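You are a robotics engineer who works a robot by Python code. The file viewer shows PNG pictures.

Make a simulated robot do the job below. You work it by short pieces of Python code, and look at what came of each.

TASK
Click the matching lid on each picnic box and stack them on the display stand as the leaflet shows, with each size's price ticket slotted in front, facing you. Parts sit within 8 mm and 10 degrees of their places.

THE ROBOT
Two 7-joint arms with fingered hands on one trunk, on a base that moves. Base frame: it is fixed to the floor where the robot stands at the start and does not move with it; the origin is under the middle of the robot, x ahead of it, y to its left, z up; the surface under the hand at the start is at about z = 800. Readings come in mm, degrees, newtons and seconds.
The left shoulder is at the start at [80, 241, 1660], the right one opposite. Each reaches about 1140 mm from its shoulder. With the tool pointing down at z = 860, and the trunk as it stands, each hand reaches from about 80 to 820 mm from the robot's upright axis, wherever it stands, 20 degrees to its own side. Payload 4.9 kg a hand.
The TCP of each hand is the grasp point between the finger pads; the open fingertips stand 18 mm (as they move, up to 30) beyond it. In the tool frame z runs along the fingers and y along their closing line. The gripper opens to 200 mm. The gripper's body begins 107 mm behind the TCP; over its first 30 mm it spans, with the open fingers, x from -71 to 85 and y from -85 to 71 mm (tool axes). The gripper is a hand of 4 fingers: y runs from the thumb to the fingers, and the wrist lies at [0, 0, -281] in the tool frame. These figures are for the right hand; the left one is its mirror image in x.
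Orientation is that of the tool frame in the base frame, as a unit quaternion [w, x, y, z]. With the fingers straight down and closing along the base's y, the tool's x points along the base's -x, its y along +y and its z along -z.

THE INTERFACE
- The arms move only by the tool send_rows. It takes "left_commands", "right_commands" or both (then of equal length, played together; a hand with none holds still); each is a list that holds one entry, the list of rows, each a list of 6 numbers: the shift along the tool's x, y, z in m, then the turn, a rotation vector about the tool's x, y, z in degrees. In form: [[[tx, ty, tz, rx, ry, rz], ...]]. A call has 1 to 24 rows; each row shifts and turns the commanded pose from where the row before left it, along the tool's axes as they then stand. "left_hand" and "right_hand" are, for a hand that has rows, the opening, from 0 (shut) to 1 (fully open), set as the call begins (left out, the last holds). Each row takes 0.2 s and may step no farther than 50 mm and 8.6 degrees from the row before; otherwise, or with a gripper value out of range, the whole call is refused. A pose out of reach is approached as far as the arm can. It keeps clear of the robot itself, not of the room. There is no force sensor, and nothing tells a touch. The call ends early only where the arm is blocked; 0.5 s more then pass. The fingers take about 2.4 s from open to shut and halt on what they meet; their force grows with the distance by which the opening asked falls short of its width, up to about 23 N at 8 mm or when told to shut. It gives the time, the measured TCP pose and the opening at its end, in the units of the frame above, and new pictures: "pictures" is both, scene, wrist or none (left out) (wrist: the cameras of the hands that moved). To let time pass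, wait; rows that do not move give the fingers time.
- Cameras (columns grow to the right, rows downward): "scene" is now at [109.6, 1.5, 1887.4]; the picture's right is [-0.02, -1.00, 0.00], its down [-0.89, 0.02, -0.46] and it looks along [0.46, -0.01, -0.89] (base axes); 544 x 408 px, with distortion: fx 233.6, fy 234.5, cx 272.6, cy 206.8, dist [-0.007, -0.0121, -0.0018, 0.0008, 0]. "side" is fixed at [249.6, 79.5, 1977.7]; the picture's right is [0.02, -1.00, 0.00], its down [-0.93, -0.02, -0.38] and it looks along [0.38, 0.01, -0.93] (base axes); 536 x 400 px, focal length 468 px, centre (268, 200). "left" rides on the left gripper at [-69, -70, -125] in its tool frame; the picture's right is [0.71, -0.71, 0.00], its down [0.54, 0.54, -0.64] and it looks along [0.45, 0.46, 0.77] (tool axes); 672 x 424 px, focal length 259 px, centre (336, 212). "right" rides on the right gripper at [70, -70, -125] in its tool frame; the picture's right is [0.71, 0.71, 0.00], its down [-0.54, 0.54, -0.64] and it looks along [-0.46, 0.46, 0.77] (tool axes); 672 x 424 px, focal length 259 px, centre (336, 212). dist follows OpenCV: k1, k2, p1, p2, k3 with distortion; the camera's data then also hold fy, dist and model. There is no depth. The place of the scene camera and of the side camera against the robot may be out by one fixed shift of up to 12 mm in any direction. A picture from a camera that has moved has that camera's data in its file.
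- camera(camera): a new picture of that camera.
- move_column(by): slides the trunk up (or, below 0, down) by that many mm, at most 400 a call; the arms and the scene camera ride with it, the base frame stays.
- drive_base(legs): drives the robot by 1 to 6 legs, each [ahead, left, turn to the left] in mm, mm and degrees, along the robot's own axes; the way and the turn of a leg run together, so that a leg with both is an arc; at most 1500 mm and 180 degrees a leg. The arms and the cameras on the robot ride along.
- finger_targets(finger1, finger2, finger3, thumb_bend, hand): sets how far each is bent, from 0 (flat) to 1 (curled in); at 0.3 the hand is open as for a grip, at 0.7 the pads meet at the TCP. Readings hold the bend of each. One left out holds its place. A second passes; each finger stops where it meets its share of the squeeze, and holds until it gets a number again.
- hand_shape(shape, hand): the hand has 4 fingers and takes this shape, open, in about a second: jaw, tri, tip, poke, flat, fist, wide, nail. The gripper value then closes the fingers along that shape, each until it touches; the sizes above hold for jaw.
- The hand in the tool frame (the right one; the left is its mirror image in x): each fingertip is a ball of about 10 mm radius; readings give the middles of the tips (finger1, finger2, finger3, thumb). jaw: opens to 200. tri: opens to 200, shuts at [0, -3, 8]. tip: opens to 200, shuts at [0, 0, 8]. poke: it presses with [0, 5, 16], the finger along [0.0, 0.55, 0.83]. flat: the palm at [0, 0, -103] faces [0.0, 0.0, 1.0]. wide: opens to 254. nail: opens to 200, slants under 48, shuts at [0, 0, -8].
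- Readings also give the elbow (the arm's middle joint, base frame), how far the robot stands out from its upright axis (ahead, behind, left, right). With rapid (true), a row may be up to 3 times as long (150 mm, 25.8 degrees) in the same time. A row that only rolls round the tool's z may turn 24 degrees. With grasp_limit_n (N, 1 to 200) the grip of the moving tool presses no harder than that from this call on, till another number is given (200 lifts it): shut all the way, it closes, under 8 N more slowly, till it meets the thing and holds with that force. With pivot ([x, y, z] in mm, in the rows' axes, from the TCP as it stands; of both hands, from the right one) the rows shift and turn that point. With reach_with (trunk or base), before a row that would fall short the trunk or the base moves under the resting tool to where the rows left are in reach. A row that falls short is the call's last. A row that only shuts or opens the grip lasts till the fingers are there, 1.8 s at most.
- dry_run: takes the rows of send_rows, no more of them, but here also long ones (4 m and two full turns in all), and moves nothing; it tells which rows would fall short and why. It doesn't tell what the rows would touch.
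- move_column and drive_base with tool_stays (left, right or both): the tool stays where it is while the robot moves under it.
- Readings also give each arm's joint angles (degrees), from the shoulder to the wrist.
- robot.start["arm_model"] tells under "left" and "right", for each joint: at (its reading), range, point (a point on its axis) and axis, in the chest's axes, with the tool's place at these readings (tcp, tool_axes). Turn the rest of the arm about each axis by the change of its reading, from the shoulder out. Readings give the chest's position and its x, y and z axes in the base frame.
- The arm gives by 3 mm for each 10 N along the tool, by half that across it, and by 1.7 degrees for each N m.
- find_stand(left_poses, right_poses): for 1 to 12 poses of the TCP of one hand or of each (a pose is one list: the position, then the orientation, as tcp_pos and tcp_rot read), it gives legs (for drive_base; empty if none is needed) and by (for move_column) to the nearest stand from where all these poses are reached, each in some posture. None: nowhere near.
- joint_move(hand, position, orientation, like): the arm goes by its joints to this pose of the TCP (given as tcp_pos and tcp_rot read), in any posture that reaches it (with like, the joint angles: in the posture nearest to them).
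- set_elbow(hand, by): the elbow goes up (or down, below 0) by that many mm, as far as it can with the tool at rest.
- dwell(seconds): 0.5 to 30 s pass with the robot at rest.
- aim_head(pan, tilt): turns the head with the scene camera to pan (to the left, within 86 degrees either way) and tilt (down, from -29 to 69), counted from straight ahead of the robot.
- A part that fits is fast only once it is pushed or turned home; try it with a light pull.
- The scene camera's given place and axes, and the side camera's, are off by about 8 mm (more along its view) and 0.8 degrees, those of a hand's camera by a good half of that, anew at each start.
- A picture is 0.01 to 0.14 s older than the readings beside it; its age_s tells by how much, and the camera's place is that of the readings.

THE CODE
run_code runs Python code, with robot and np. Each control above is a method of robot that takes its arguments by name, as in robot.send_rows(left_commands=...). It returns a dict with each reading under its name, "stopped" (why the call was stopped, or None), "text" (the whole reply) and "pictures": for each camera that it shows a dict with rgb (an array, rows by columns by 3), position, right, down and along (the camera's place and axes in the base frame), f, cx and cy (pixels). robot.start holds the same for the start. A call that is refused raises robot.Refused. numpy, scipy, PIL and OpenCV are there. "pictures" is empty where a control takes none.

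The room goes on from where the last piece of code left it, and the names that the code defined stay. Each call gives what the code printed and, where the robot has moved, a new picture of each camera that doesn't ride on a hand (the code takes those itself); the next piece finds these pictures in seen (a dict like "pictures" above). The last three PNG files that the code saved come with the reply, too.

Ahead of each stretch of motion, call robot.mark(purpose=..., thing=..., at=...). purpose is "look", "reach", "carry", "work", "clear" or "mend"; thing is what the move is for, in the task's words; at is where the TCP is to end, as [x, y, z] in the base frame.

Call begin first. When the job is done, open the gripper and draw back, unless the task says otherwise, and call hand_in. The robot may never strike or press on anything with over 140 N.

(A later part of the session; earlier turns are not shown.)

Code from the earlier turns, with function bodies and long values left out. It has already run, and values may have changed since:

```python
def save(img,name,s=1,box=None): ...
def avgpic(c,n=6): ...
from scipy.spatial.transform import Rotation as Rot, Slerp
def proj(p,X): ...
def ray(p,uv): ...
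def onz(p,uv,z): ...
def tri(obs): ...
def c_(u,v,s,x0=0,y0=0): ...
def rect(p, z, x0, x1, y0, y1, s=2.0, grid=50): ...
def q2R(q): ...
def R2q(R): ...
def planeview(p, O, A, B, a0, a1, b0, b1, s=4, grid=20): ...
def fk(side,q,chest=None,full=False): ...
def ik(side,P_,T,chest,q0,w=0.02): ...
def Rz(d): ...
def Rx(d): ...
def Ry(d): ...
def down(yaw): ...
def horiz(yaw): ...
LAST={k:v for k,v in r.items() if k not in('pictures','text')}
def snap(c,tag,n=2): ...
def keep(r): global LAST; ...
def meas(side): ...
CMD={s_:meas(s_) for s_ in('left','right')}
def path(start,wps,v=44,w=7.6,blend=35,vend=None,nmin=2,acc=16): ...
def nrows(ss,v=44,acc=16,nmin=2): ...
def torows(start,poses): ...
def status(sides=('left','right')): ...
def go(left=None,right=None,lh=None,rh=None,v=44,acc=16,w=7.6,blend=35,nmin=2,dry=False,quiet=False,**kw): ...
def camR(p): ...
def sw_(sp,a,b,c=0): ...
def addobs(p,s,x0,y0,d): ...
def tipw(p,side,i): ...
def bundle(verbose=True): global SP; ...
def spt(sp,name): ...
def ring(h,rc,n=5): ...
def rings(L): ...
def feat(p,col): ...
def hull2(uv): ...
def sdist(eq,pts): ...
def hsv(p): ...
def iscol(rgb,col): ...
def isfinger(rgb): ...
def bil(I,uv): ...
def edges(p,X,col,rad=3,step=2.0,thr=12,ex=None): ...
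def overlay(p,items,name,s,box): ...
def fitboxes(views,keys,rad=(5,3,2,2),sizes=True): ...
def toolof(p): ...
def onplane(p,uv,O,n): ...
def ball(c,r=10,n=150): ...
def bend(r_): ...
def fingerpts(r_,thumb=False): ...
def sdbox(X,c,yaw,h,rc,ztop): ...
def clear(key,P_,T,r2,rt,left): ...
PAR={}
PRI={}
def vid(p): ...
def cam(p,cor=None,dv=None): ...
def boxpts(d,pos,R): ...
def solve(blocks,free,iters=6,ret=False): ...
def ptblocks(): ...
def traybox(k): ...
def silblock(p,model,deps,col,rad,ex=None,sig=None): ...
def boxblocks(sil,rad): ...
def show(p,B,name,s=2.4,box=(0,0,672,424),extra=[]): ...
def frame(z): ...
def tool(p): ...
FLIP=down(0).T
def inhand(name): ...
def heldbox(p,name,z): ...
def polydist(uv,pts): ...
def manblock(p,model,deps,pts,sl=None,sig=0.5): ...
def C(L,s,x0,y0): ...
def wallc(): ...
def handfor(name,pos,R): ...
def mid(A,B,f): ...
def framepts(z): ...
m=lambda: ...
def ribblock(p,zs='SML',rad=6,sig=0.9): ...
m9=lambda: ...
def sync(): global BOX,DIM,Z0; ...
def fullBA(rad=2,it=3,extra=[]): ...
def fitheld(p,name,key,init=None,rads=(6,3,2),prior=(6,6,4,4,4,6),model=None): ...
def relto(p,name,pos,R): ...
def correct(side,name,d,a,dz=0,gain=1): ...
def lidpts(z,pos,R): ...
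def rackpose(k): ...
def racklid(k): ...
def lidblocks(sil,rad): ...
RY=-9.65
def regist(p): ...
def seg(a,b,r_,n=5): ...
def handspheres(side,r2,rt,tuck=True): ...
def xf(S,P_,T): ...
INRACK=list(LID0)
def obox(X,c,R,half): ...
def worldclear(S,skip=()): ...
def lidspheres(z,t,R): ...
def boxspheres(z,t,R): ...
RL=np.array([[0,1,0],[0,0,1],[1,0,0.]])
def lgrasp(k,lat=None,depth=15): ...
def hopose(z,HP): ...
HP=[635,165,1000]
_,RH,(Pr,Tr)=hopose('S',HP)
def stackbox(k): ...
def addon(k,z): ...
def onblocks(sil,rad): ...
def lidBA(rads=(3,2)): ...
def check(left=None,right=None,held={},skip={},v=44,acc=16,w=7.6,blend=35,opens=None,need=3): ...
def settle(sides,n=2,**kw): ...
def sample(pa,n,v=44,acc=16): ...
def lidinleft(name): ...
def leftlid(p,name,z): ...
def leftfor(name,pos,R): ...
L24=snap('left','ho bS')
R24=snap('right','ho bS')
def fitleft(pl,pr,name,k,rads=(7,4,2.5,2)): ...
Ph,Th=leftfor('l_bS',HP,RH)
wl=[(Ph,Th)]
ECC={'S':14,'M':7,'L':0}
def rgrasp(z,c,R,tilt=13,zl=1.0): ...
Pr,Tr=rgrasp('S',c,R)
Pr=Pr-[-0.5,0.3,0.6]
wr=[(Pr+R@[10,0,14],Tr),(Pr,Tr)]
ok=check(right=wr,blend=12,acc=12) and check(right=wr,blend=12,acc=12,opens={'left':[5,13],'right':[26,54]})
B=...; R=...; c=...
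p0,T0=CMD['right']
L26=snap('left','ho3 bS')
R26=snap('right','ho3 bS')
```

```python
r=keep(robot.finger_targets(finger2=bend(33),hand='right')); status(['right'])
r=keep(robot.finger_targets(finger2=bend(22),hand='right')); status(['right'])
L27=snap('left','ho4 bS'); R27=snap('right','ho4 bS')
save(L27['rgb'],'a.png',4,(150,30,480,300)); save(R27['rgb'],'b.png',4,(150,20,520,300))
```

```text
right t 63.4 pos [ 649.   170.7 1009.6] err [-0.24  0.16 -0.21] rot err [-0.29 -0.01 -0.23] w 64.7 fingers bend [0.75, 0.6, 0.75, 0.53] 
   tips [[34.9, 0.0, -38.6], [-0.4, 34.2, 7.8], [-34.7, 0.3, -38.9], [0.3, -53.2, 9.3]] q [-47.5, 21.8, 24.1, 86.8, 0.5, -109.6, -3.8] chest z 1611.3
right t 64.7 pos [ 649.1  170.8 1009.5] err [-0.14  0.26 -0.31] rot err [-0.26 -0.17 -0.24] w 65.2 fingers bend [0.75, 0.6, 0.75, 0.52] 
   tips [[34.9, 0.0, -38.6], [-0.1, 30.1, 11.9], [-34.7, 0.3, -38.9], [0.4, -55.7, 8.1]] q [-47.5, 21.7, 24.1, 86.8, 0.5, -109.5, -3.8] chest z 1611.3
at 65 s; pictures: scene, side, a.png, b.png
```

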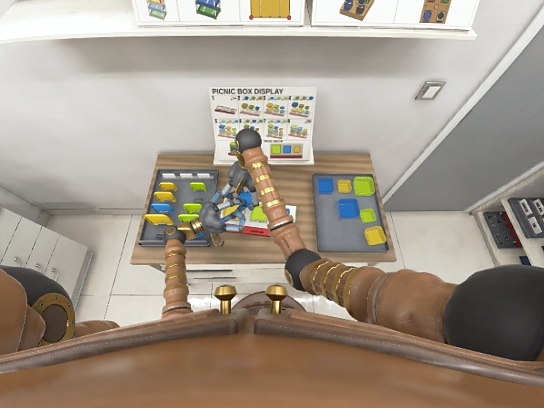

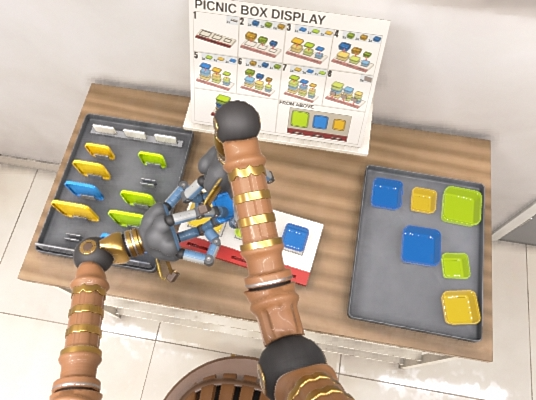

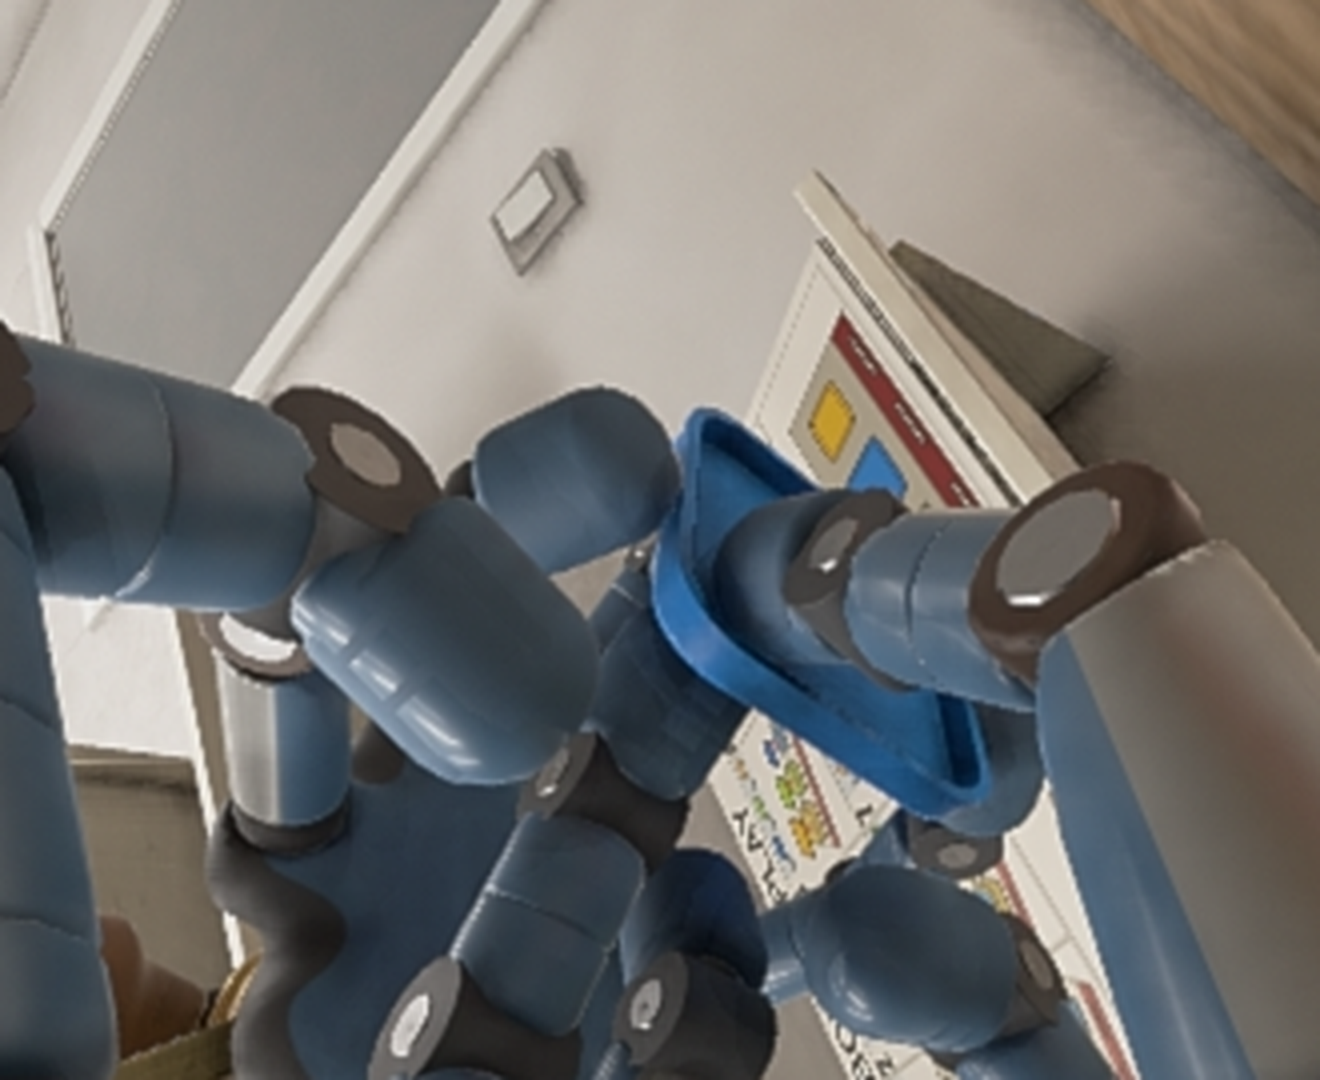

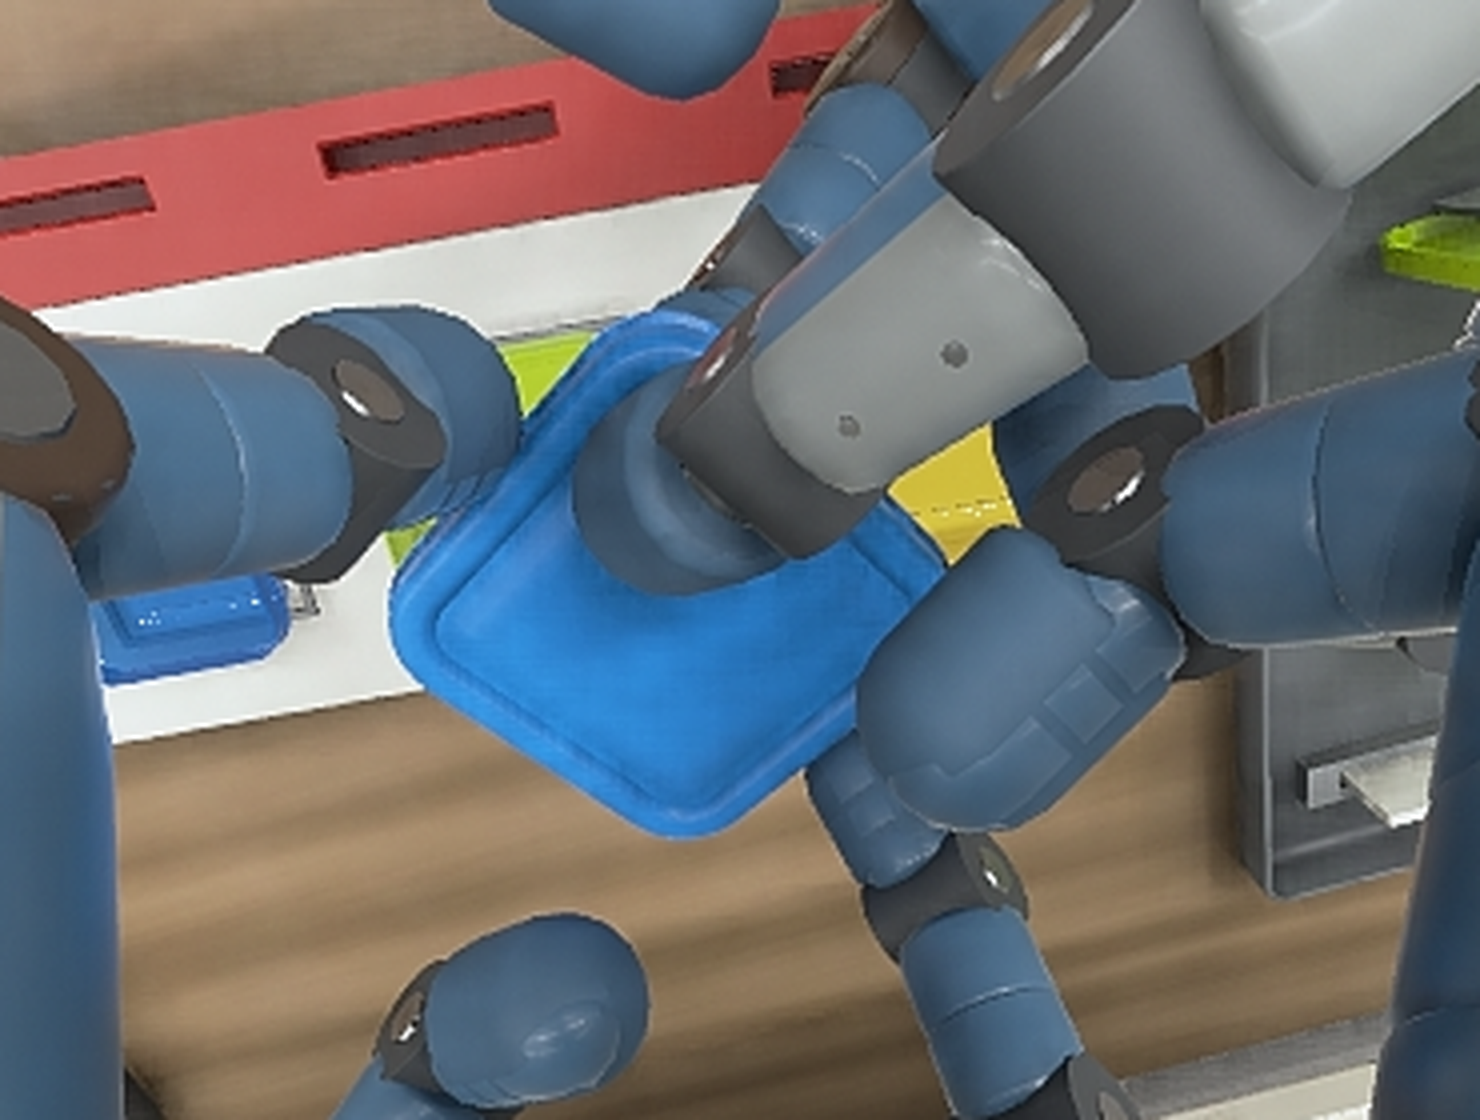

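```python
B,c,R=fitleft(L27,R27,'l_bS','bS',rads=(8,5,3,2)); O,T=tool(R27)
print('lid in right',T.T@(c-O),np.degrees(Rot.from_matrix(T.T@R@down(90)).as_rotvec()))
for i in(1,3): print('tip in lid',R.T@(O+T@np.array(LAST['right_fingertips'][i])-c))
ex=[('hull',ball(O+T@np.array(LAST['right_fingertips'][i]))) for i in(1,3)]
show(L27,B,'a.png',7,(250,100,440,260),ex); show(R27,B,'b.png',7,(220,80,420,270),ex)
```

```text
l_bS [14.43 -9.45 24.38  0.88 -1.56 -4.18] +- [0.69 0.79 1.14 0.4  0.31 0.4 ] [(39, np.float64(0.21)), (112, np.float64(0.19))] [ 0.16  0.17 -0.22  0.01  0.01  0.  ] [-0.16 -0.15  0.17 -0.01  0.    0.  ]
lid in right [ -0.76 -12.57  13.23] [ 1.75 -4.91 -0.26]
tip in lid [-0.29 42.61  2.67]
tip in lid [ -0.97 -43.27   3.9 ]
at 65 s; pictures: a.png, b.png
```

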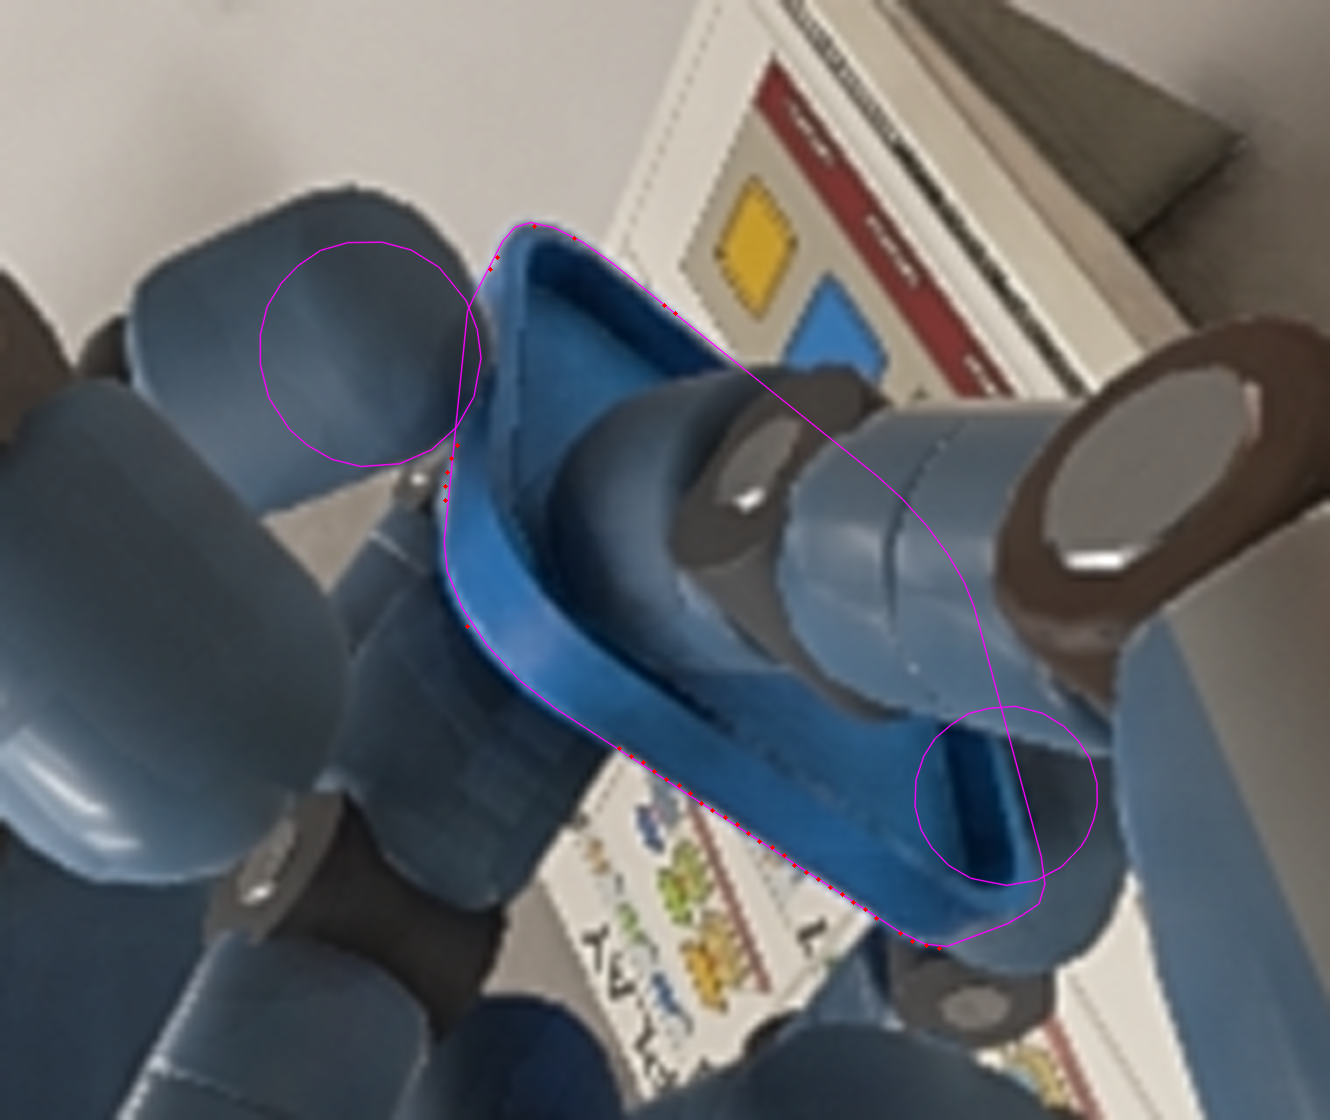

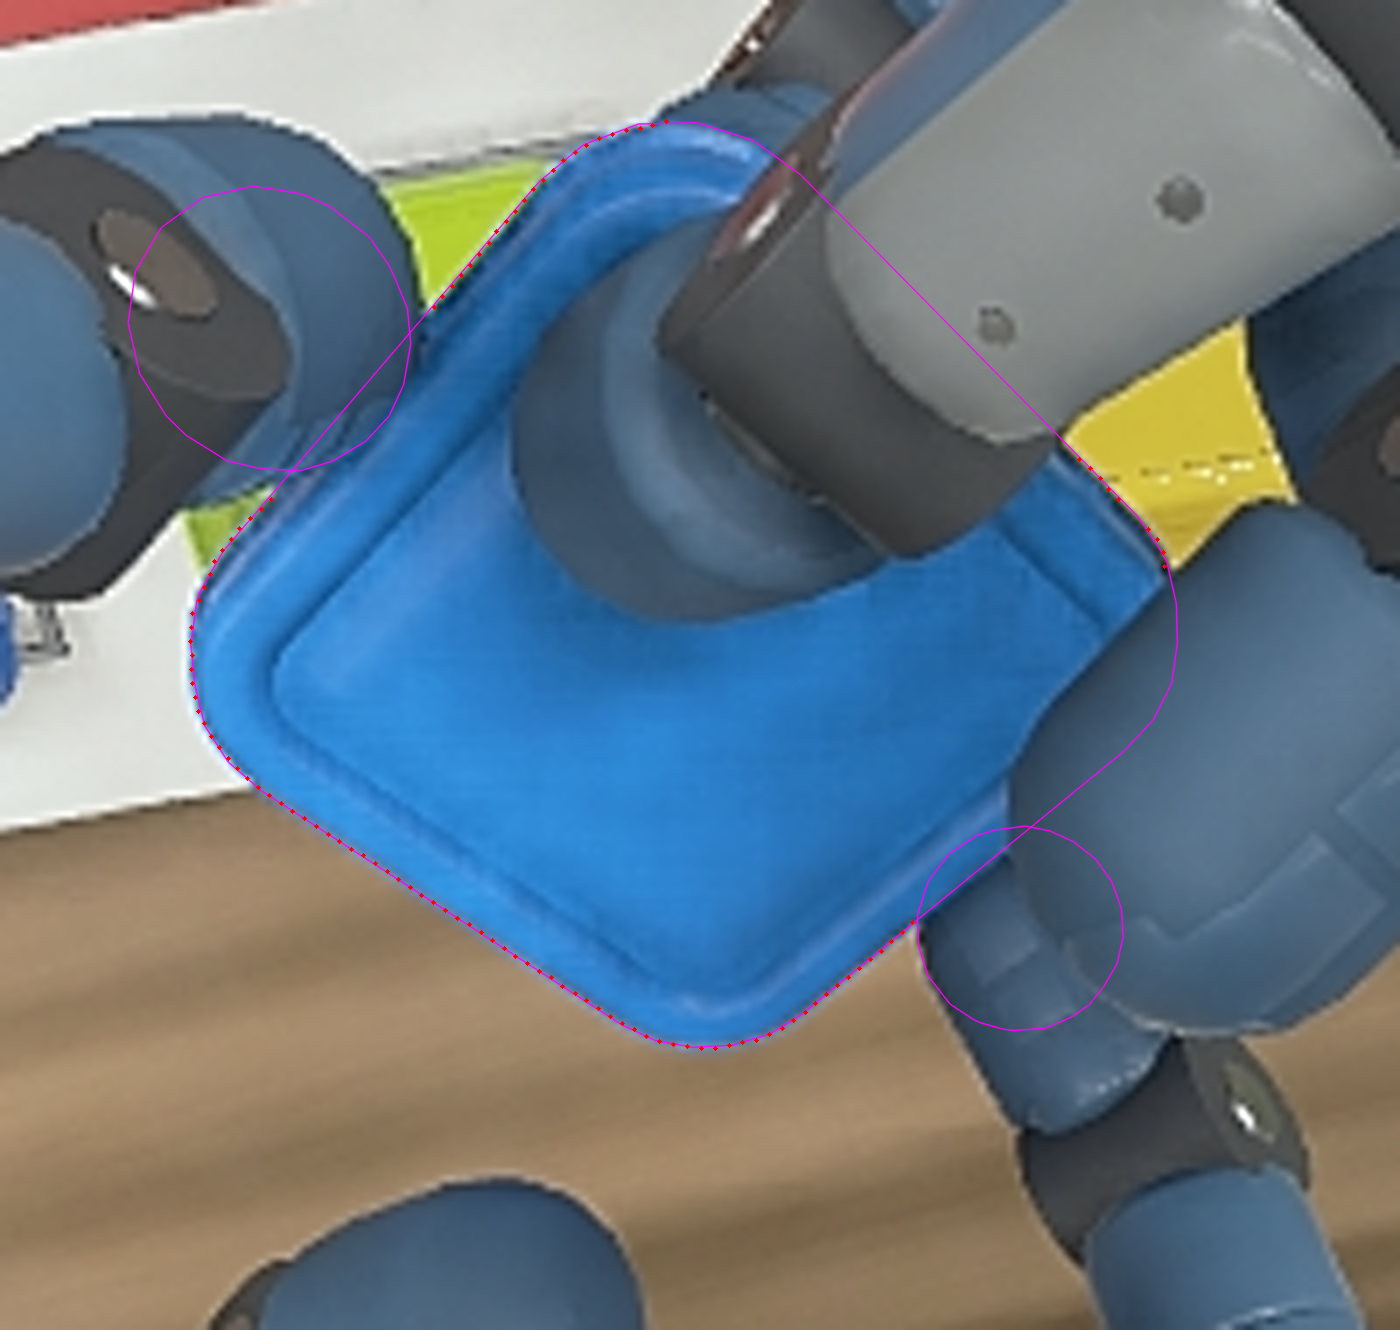

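```python
r=keep(robot.dwell(seconds=0.6)); status(['right','left'])
L28=snap('left','ho5 bS'); R28=snap('right','ho5 bS')
def tipsinlid(pr,c,R):
    O,T=tool(pr); print('lid in right',T.T@(c-O),np.degrees(Rot.from_matrix(T.T@R@down(90)).as_rotvec()),'tips in lid',[R.T@(O+T@np.array(LAST['right_fingertips'][i])-c) for i in(1,3)])
    return [('hull',ball(O+T@np.array(LAST['right_fingertips'][i]))) for i in(1,3)]
B,c,R=fitleft(L28,R28,'l_bS','bS',rads=(5,3,2)); ex=tipsinlid(R28,c,R)
show(L28,B,'a.png',7,(250,100,440,260),ex); show(R28,B,'b.png',7,(220,80,420,270),ex)
```

```text
right t 65.3 pos [ 649.3  170.6 1009.5] err [ 0.06  0.06 -0.31] rot err [-0.26 -0.17 -0.24] w 65.1 fingers bend [0.75, 0.61, 0.75, 0.52] 
   tips [[34.9, 0.0, -38.6], [-0.1, 30.1, 11.9], [-34.7, 0.3, -38.9], [0.4, -55.7, 8.1]] q [-47.5, 21.7, 24.1, 86.8, 0.5, -109.5, -3.8] chest z 1611.3
left t 65.3 pos [ 610.8  185.6 1006.3] err [-0.39  2.63 -1.78] rot err [-0.06 -0.14  0.31] w 43.5 fingers bend [0.75, 0.72, 0.75, 0.69] 
   tips [[-34.7, -0.3, -37.7], [-0.5, 5.0, 5.1], [34.2, -0.2, -39.1], [-0.1, -13.0, 7.6]] q [14.3, -14.0, 2.3, 90.0, 90.6, -75.2, -104.0] chest z 1611.3
l_bS [14.41 -9.02 25.39 -2.36 -1.7  -5.06] +- [0.72 0.82 1.21 0.43 0.33 0.38] [(37, np.float64(0.21)), (112, np.float64(0.02))] [ 0.13  0.14  0.05 -0.    0.    0.01] [-0.13 -0.15 -0.05 -0.01  0.    0.  ]
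lid in right [ -1.07 -13.06  12.07] [ 2.64 -8.17 -0.  ] tips in lid [array([-0.79, 43.11,  2.28]), array([ -1.03, -42.78,   2.18])]
at 65 s; pictures: scene, side, a.png, b.png
```

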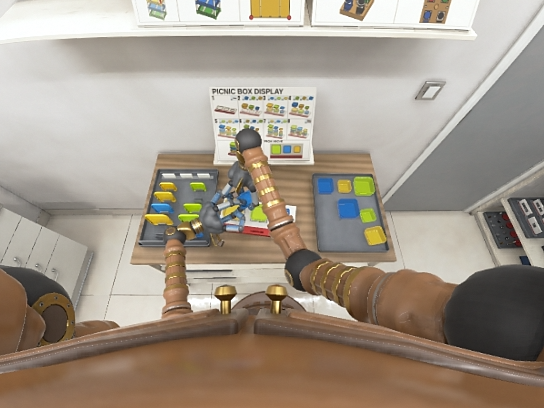

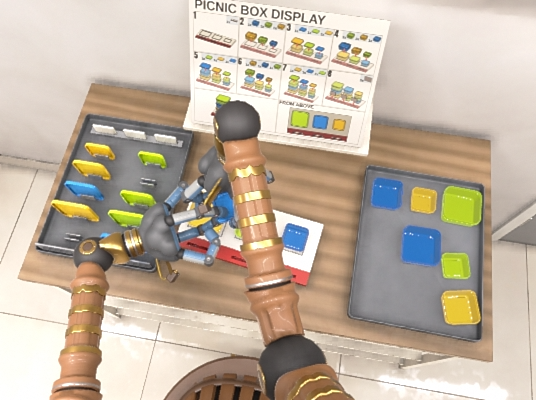

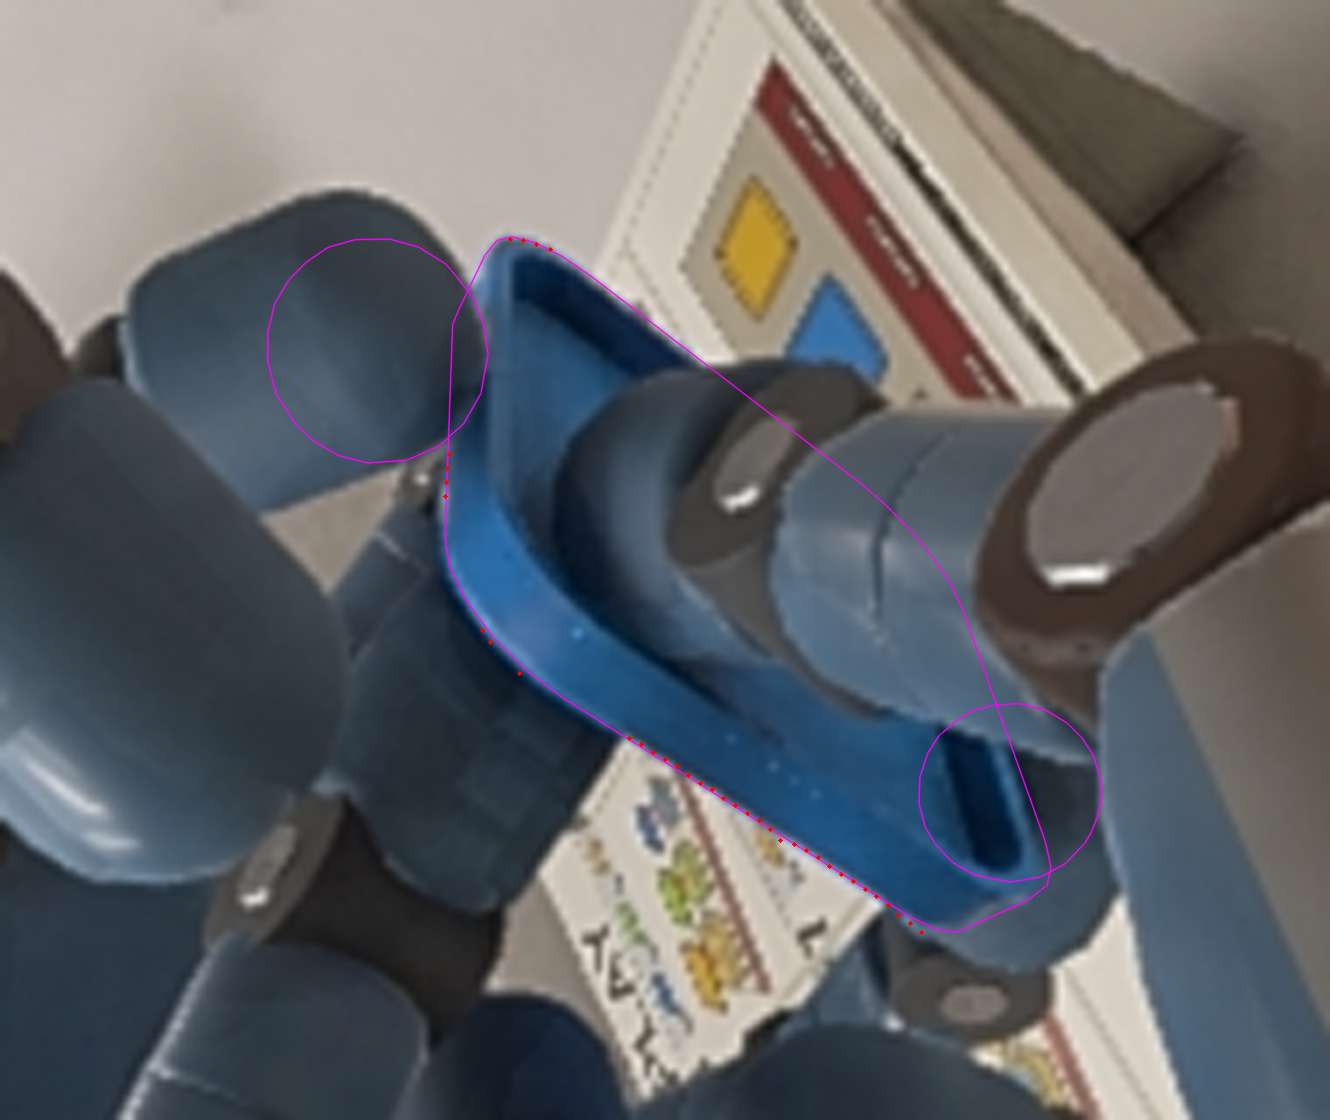

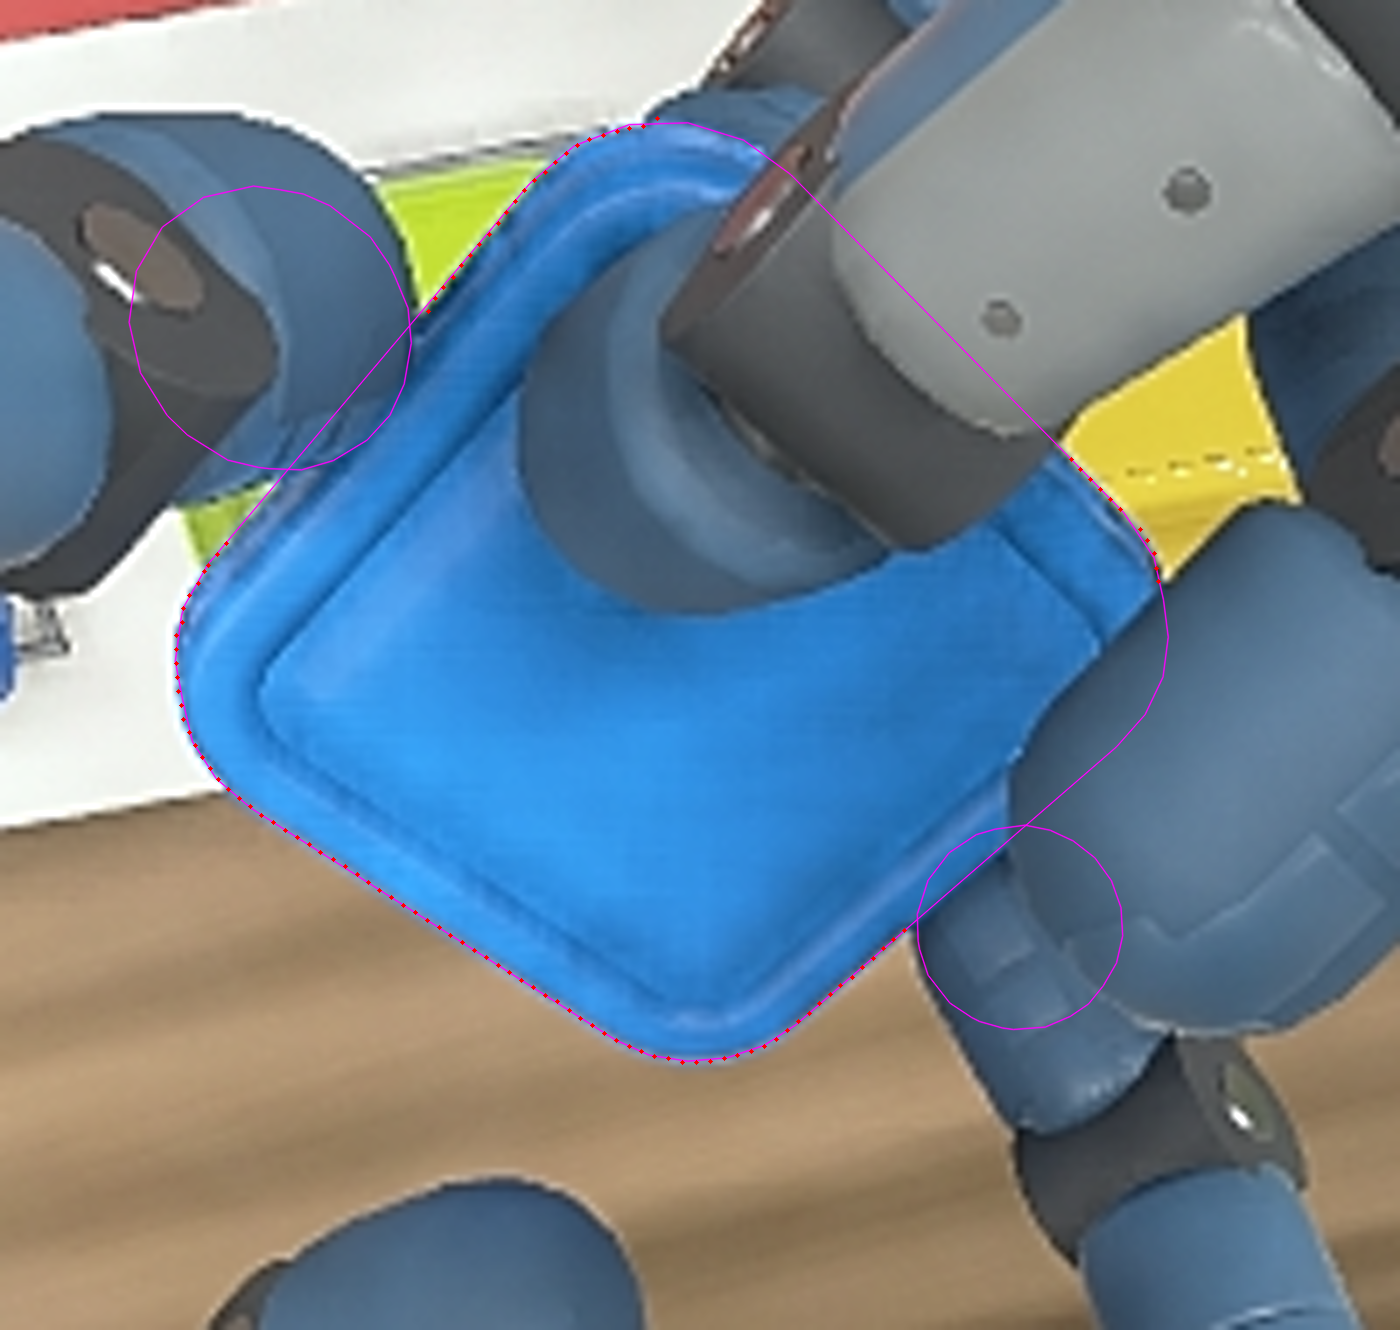

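```python
def go(left=None,right=None,lh=None,rh=None,v=44,acc=16,w=7.6,blend=35,nmin=2,dry=False,quiet=False,lead={},tail=0,**kw):
    W={s_:x for s_,x in(('left',left),('right',right)) if x is not None}
    nl=max([len(x) for x in lead.values()]+[0])
    LD={s_:(list(lead.get(s_,[]))+[(lead[s_][-1] if lead.get(s_) else CMD[s_])]*nl)[:nl] for s_ in W}
    PA={s_:path(LD[s_][-1] if nl else CMD[s_],x,v,w,blend) for s_,x in W.items()}
    n=max(nrows(pa[0],v,acc,nmin) for pa in PA.values())
    PS={s_:LD[s_]+sample(pa,n,v,acc) for s_,pa in PA.items()}
    PS={s_:ps+[ps[-1]]*tail for s_,ps in PS.items()}; n+=nl+tail
    RW={s_:torows(CMD[s_],ps) for s_,ps in PS.items()}
    if dry:
        k=max(1,int(np.ceil(n/24)))
        a={s_+'_commands':[torows(CMD[s_],ps[(n-1)%k::k])] for s_,ps in PS.items()}
        tx=robot.dry_run(**a)['text']; ok=tx.startswith('every row is in reach'); print(n,'rows:','in reach' if ok else tx); return ok
    for i in range(0,n,24):
        a={s_+'_commands':[rw[i:i+24]] for s_,rw in RW.items()}
        if i==0:
            if lh is not None: a['left_hand']=float(lh)
            if rh is not None: a['right_hand']=float(rh)
        r=keep(robot.send_rows(**a,**kw))
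        for s_ in W: CMD[s_]=PS[s_][min(i+24,n)-1]
        if r['stopped']:
            print('STOPPED',r['stopped'],r['text'])
            for s_ in W: CMD[s_]=meas(s_)
            raise RuntimeError('stopped')
    if not quiet: status(list(W))
    return r
def rightlid(p,name,z):
    O,T=tool(p); t,R=inhand(name); return lidpts(z,O+T@t,T@R)
def toright(name,pr,c,R):
    O,T=tool(pr); PAR[name]=np.r_[T.T@(c-O),np.degrees(Rot.from_matrix(T.T@R@Rz(90)@FLIP.T).as_rotvec())]
robot.mark(purpose='clear',thing='small blue lid',at=(CMD['left'][0]-40*CMD['left'][1][:,2]).round().tolist())
r=keep(robot.finger_targets(finger2=0.665,thumb_bend=0.638,hand='left')); status(['left','right'])
L29=snap('left','ho6 bS'); R29=snap('right','ho6 bS')
B,c,R=fitleft(L29,R29,'l_bS','bS',rads=(6,3,2)); ex=tipsinlid(R29,c,R)
toright('r_bS',R29,c,R); print(PAR['r_bS'])
show(L29,B,'a.png',7,(250,100,440,260),ex); show(R29,B,'b.png',7,(220,80,420,270),ex)
```

```text
left t 66.2 pos [ 611.   185.4 1006.4] err [-0.19  2.43 -1.68] rot err [-0.06 -0.14  0.31] w 46.5 fingers bend [0.75, 0.66, 0.75, 0.64] 
   tips [[-34.7, -0.3, -37.7], [-0.6, 19.2, 8.4], [34.2, -0.2, -39.1], [-0.5, -25.4, 5.6]] q [14.3, -14.0, 2.2, 90.0, 90.6, -75.1, -104.0] chest z 1611.3
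right t 66.2 pos [ 649.4  170.7 1009.6] err [ 0.16  0.16 -0.21] rot err [-0.26 -0.17 -0.24] w 65.2 fingers bend [0.75, 0.61, 0.75, 0.52] 
   tips [[34.9, 0.0, -38.6], [-0.1, 30.1, 11.9], [-34.7, 0.3, -38.9], [0.4, -55.7, 8.1]] q [-47.5, 21.8, 24.1, 86.8, 0.5, -109.5, -3.8] chest z 1611.3
l_bS [14.33 -8.49 25.28 -3.26 -1.81 -4.76] +- [0.75 0.72 1.15 0.46 0.33 0.34] [(39, np.float64(0.22)), (104, np.float64(0.02))] [ 0.11  0.28 -0.23  0.    0.02  0.01] [-0.11 -0.28  0.24 -0.02 -0.01 -0.  ]
lid in right [ -0.84 -13.11  12.76] [ 2.3  -9.03  0.05] tips in lid [array([-0.5 , 43.14,  2.7 ]), array([ -0.59, -42.74,   3.08])]
[ -0.84 -13.11  12.76   2.3   -9.03   0.05]
at 66 s; pictures: scene, side, a.png, b.png
```

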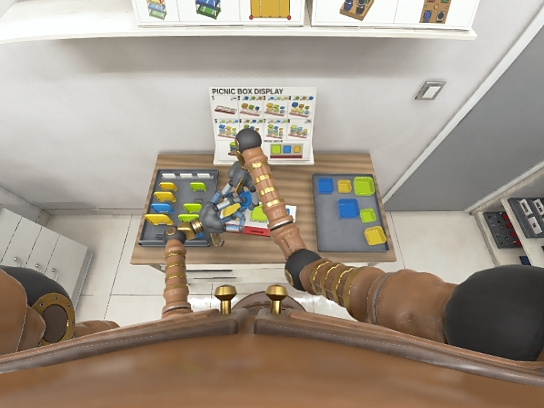

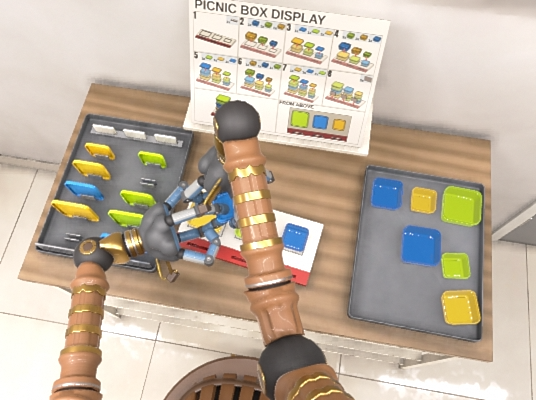

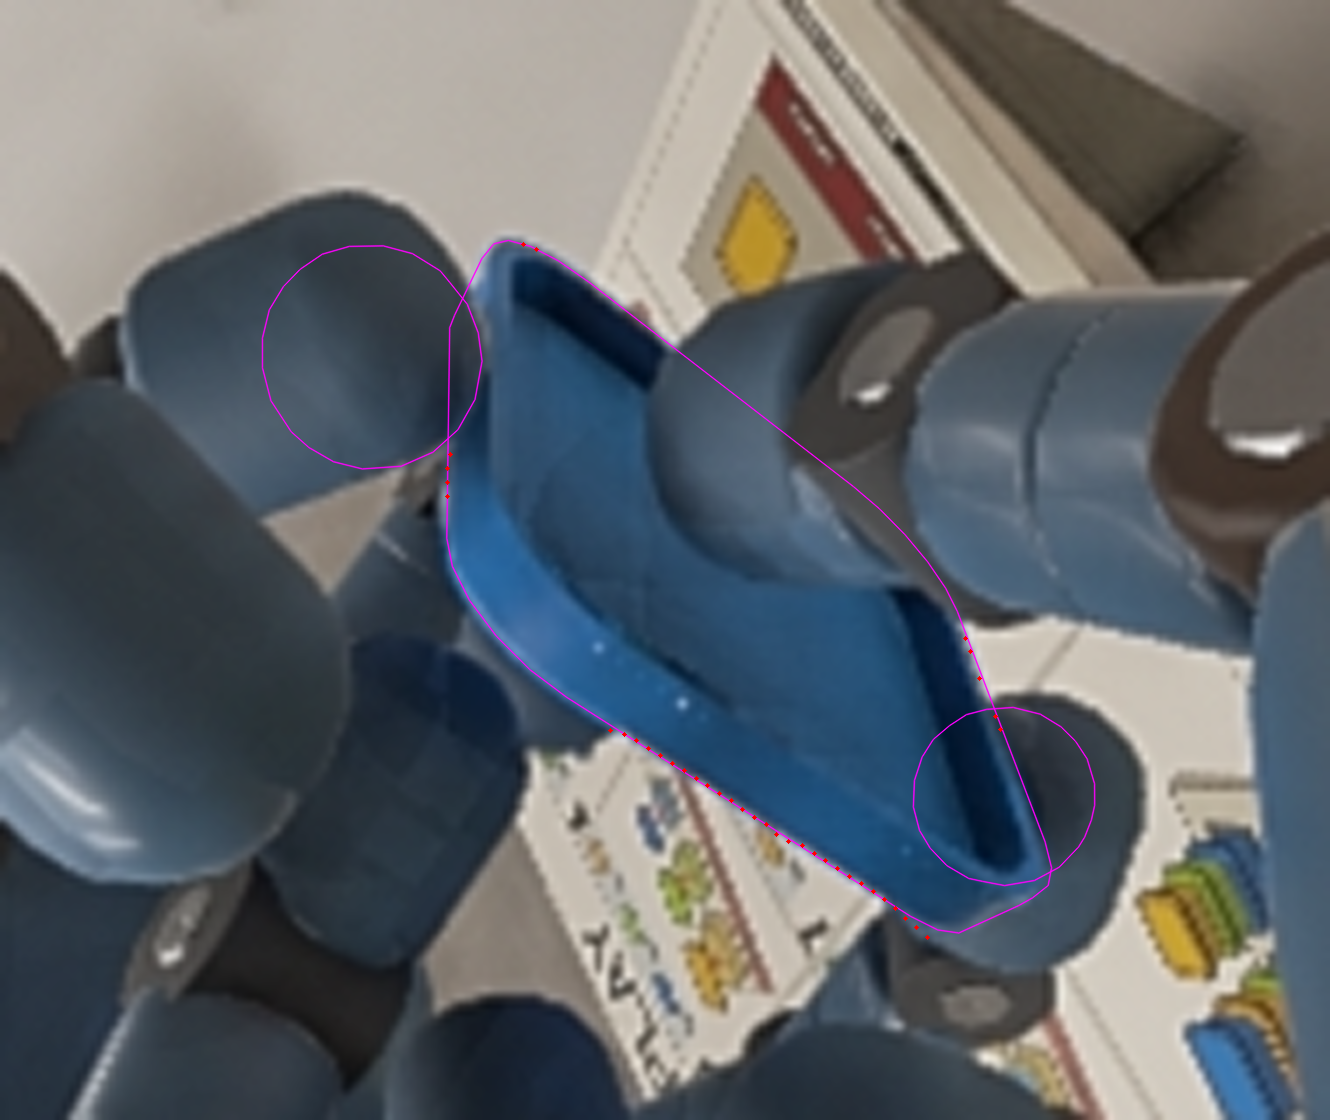

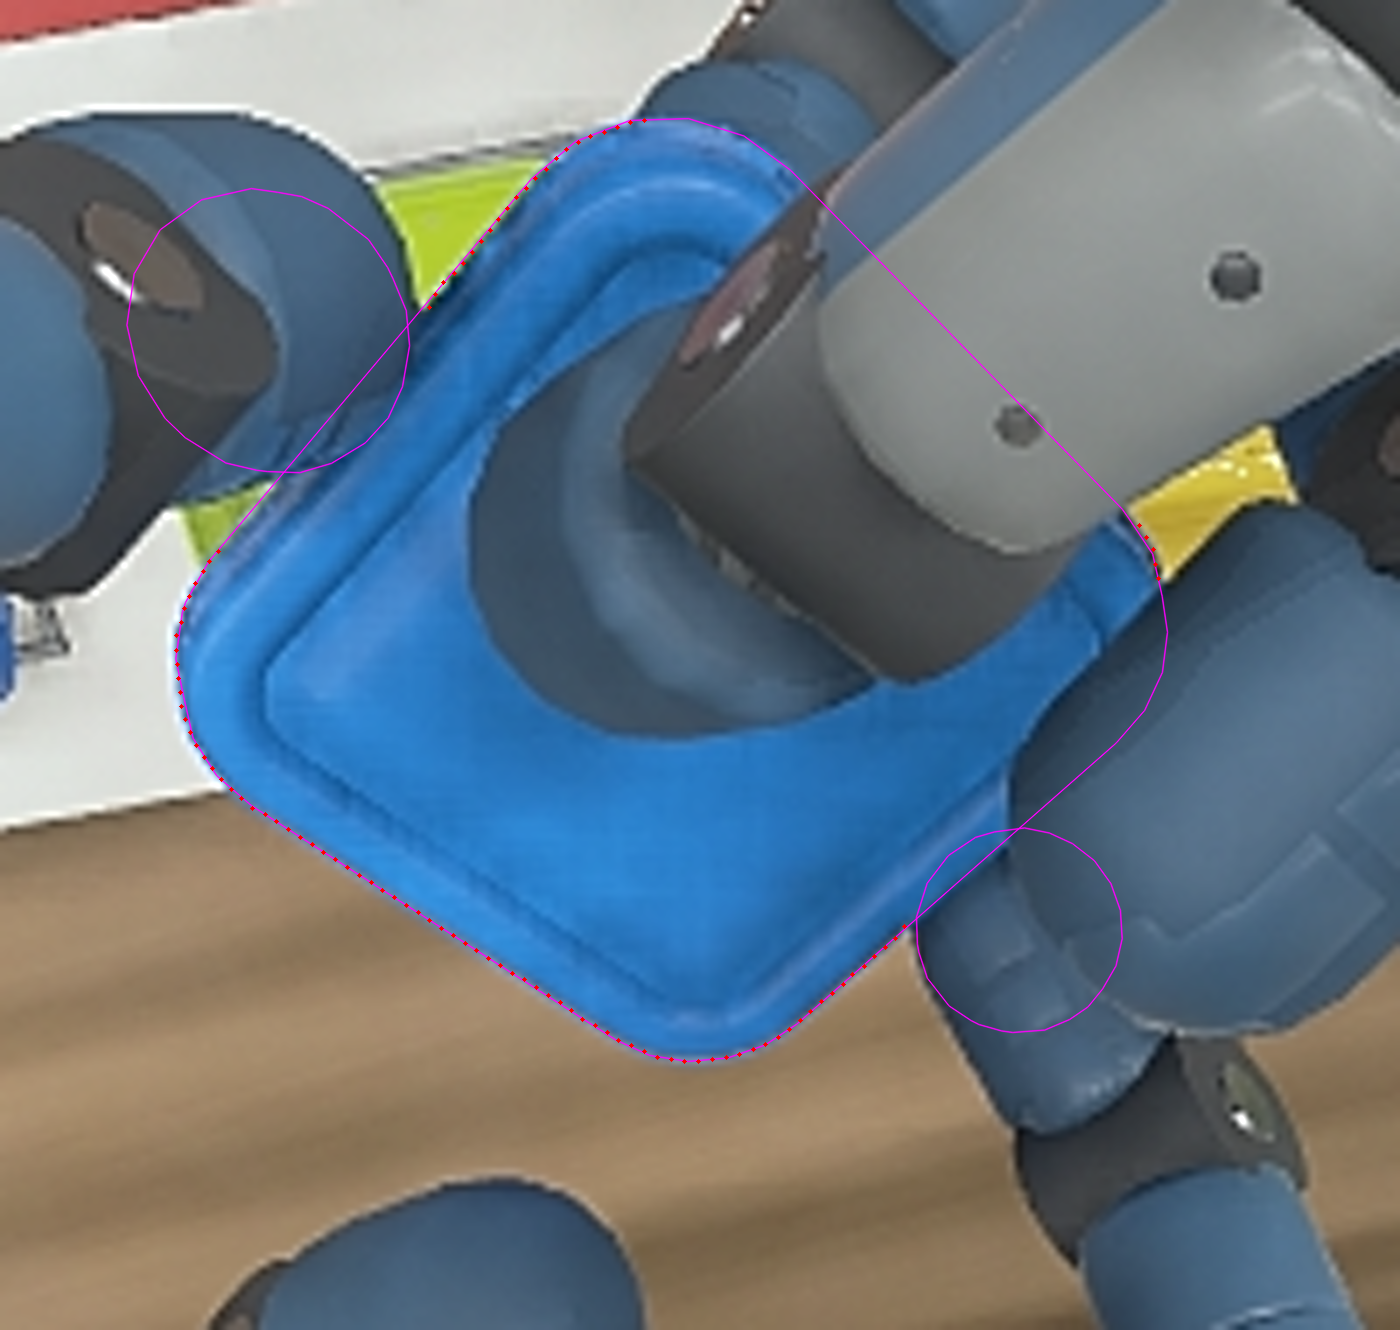

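```python
CMD['left']=(CMD['left'][0]+[0.6,1.5,-0.4],Rot.from_rotvec(np.radians([0,0.12,0.28])).as_matrix()@CMD['left'][1])
def lgrasp(k,depth=14.5,tilt=5,zt=5.5):
    c,R=rackpose(k); R=Rz(RY)@Ry(90); h=PAR['ldim_'+k[1]][0]
    T=R@RL.T@Rx(tilt); ballc=c+R@[-(h-depth),-(h-16),zt]; return ballc-6*T[:,2],T
def rimof(k): x=PAR['on_'+k]; return np.r_[x[:2],x[2]+PAR['dim_'+k[1]][3]],x[3]
def lidgoal(k,up):
    c,yaw=rimof(k); return c+[0,0,up],Rz(yaw-90)
def rightfor(name,pos,R):
    t,Ro=inhand(name); T=R@Rz(90)@Ro.T; return np.array(pos)-T@t,T
Pg,Tg=lgrasp('gM'); print(Pg,Tg[:,2])
Pp,Tp=rightfor('r_bS',*lidgoal('bS',12.5)); print(Pp,Tp[:,2],Tp[:,1])
pl,Tl=CMD['left']; pr_,Tr=CMD['right']
leadL=[(pl-5*Tl[:,1],Tl)]
wl=[(pl-5*Tl[:,1]-55*Tl[:,2],Tl),(Pg+[-20,-15,85],mid(Tl,Tg,0.9)),(Pg+[0,0,36],Tg)]
wr=[(pr_+[0,-60,-15],mid(Tr,Tp,0.3)),(Pp+[0,0,40],Tp),(Pp,Tp)]
t,Ro=inhand('r_bS')
sv=CMD['left']; CMD['left']=leadL[0]
ok=check(left=wl,right=wr,held={'right':lidspheres('S',t,Ro)},blend=25); CMD['left']=sv
ok=ok and go(left=wl,right=wr,lead={'left':leadL},blend=25,dry=True)
if ok:
    robot.mark(purpose='carry',thing='small blue lid',at=(Pp-[0,0,14]).round().tolist())
    go(left=wl,right=wr,lead={'left':leadL},blend=25,tail=2)
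    R30=snap('right','preplace lid bS',3); L30=snap('left','pre gM')
    rb=regist(R30)
    overlay(R30,[('hull',rightlid(R30,'r_bS','S')),('hull',stackbox('bS')),('line',framepts('S')),('hull',stackbox('gM'))],'a.png',7,(220,60,440,270))
    save(R30['rgb'],'b.png',7,(220,60,440,270))
    LB=lidblocks([(L30,k) for k in INRACK],2.5); show(L30,LB,'c.png')
```

```text
[715.02 392.48 880.38] [-0.09  0.01 -1.  ]
[626.14   6.27 874.92] [ 0.08  0.14 -0.99] [ 0.96 -0.29  0.04]
17 rows {'left': (15.2, 'lid_gM', 17), 'right': (6.9, 'stackS', 17), 'hands': (8.2, '((9), (52))', 0.5), 'right load': (7.1, 'stackS', 17)}
18 rows: in reach
left t 71.3 pos [716.3 389.7 918.2] err [ 1.28 -2.78  1.82] rot err [-0.06 -0.36 -0.34] w 46.5 fingers bend [0.75, 0.66, 0.75, 0.64] 
   tips [[-34.7, -0.3, -37.7], [-0.6, 19.2, 8.4], [34.2, -0.2, -39.1], [-0.2, -23.7, 6.1]] q [7.7, 11.9, 0.5, 86.3, -0.9, -102.6, -8.7] chest z 1611.6
right t 71.3 pos [625.9   8.1 875.6] err [-0.24  1.83  0.68] rot err [-0.18 -0.12  0.  ] w 65.2 fingers bend [0.75, 0.61, 0.75, 0.52] 
   tips [[34.9, 0.0, -38.6], [-0.1, 30.1, 11.9], [-34.7, 0.3, -38.9], [0.4, -55.7, 8.1]] q [-45.3, 6.0, 33.7, 88.7, 4.3, -88.3, 18.5] chest z 1611.6
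no ribs
at 71 s; pictures: scene, side, a.png, b.png, c.png
```

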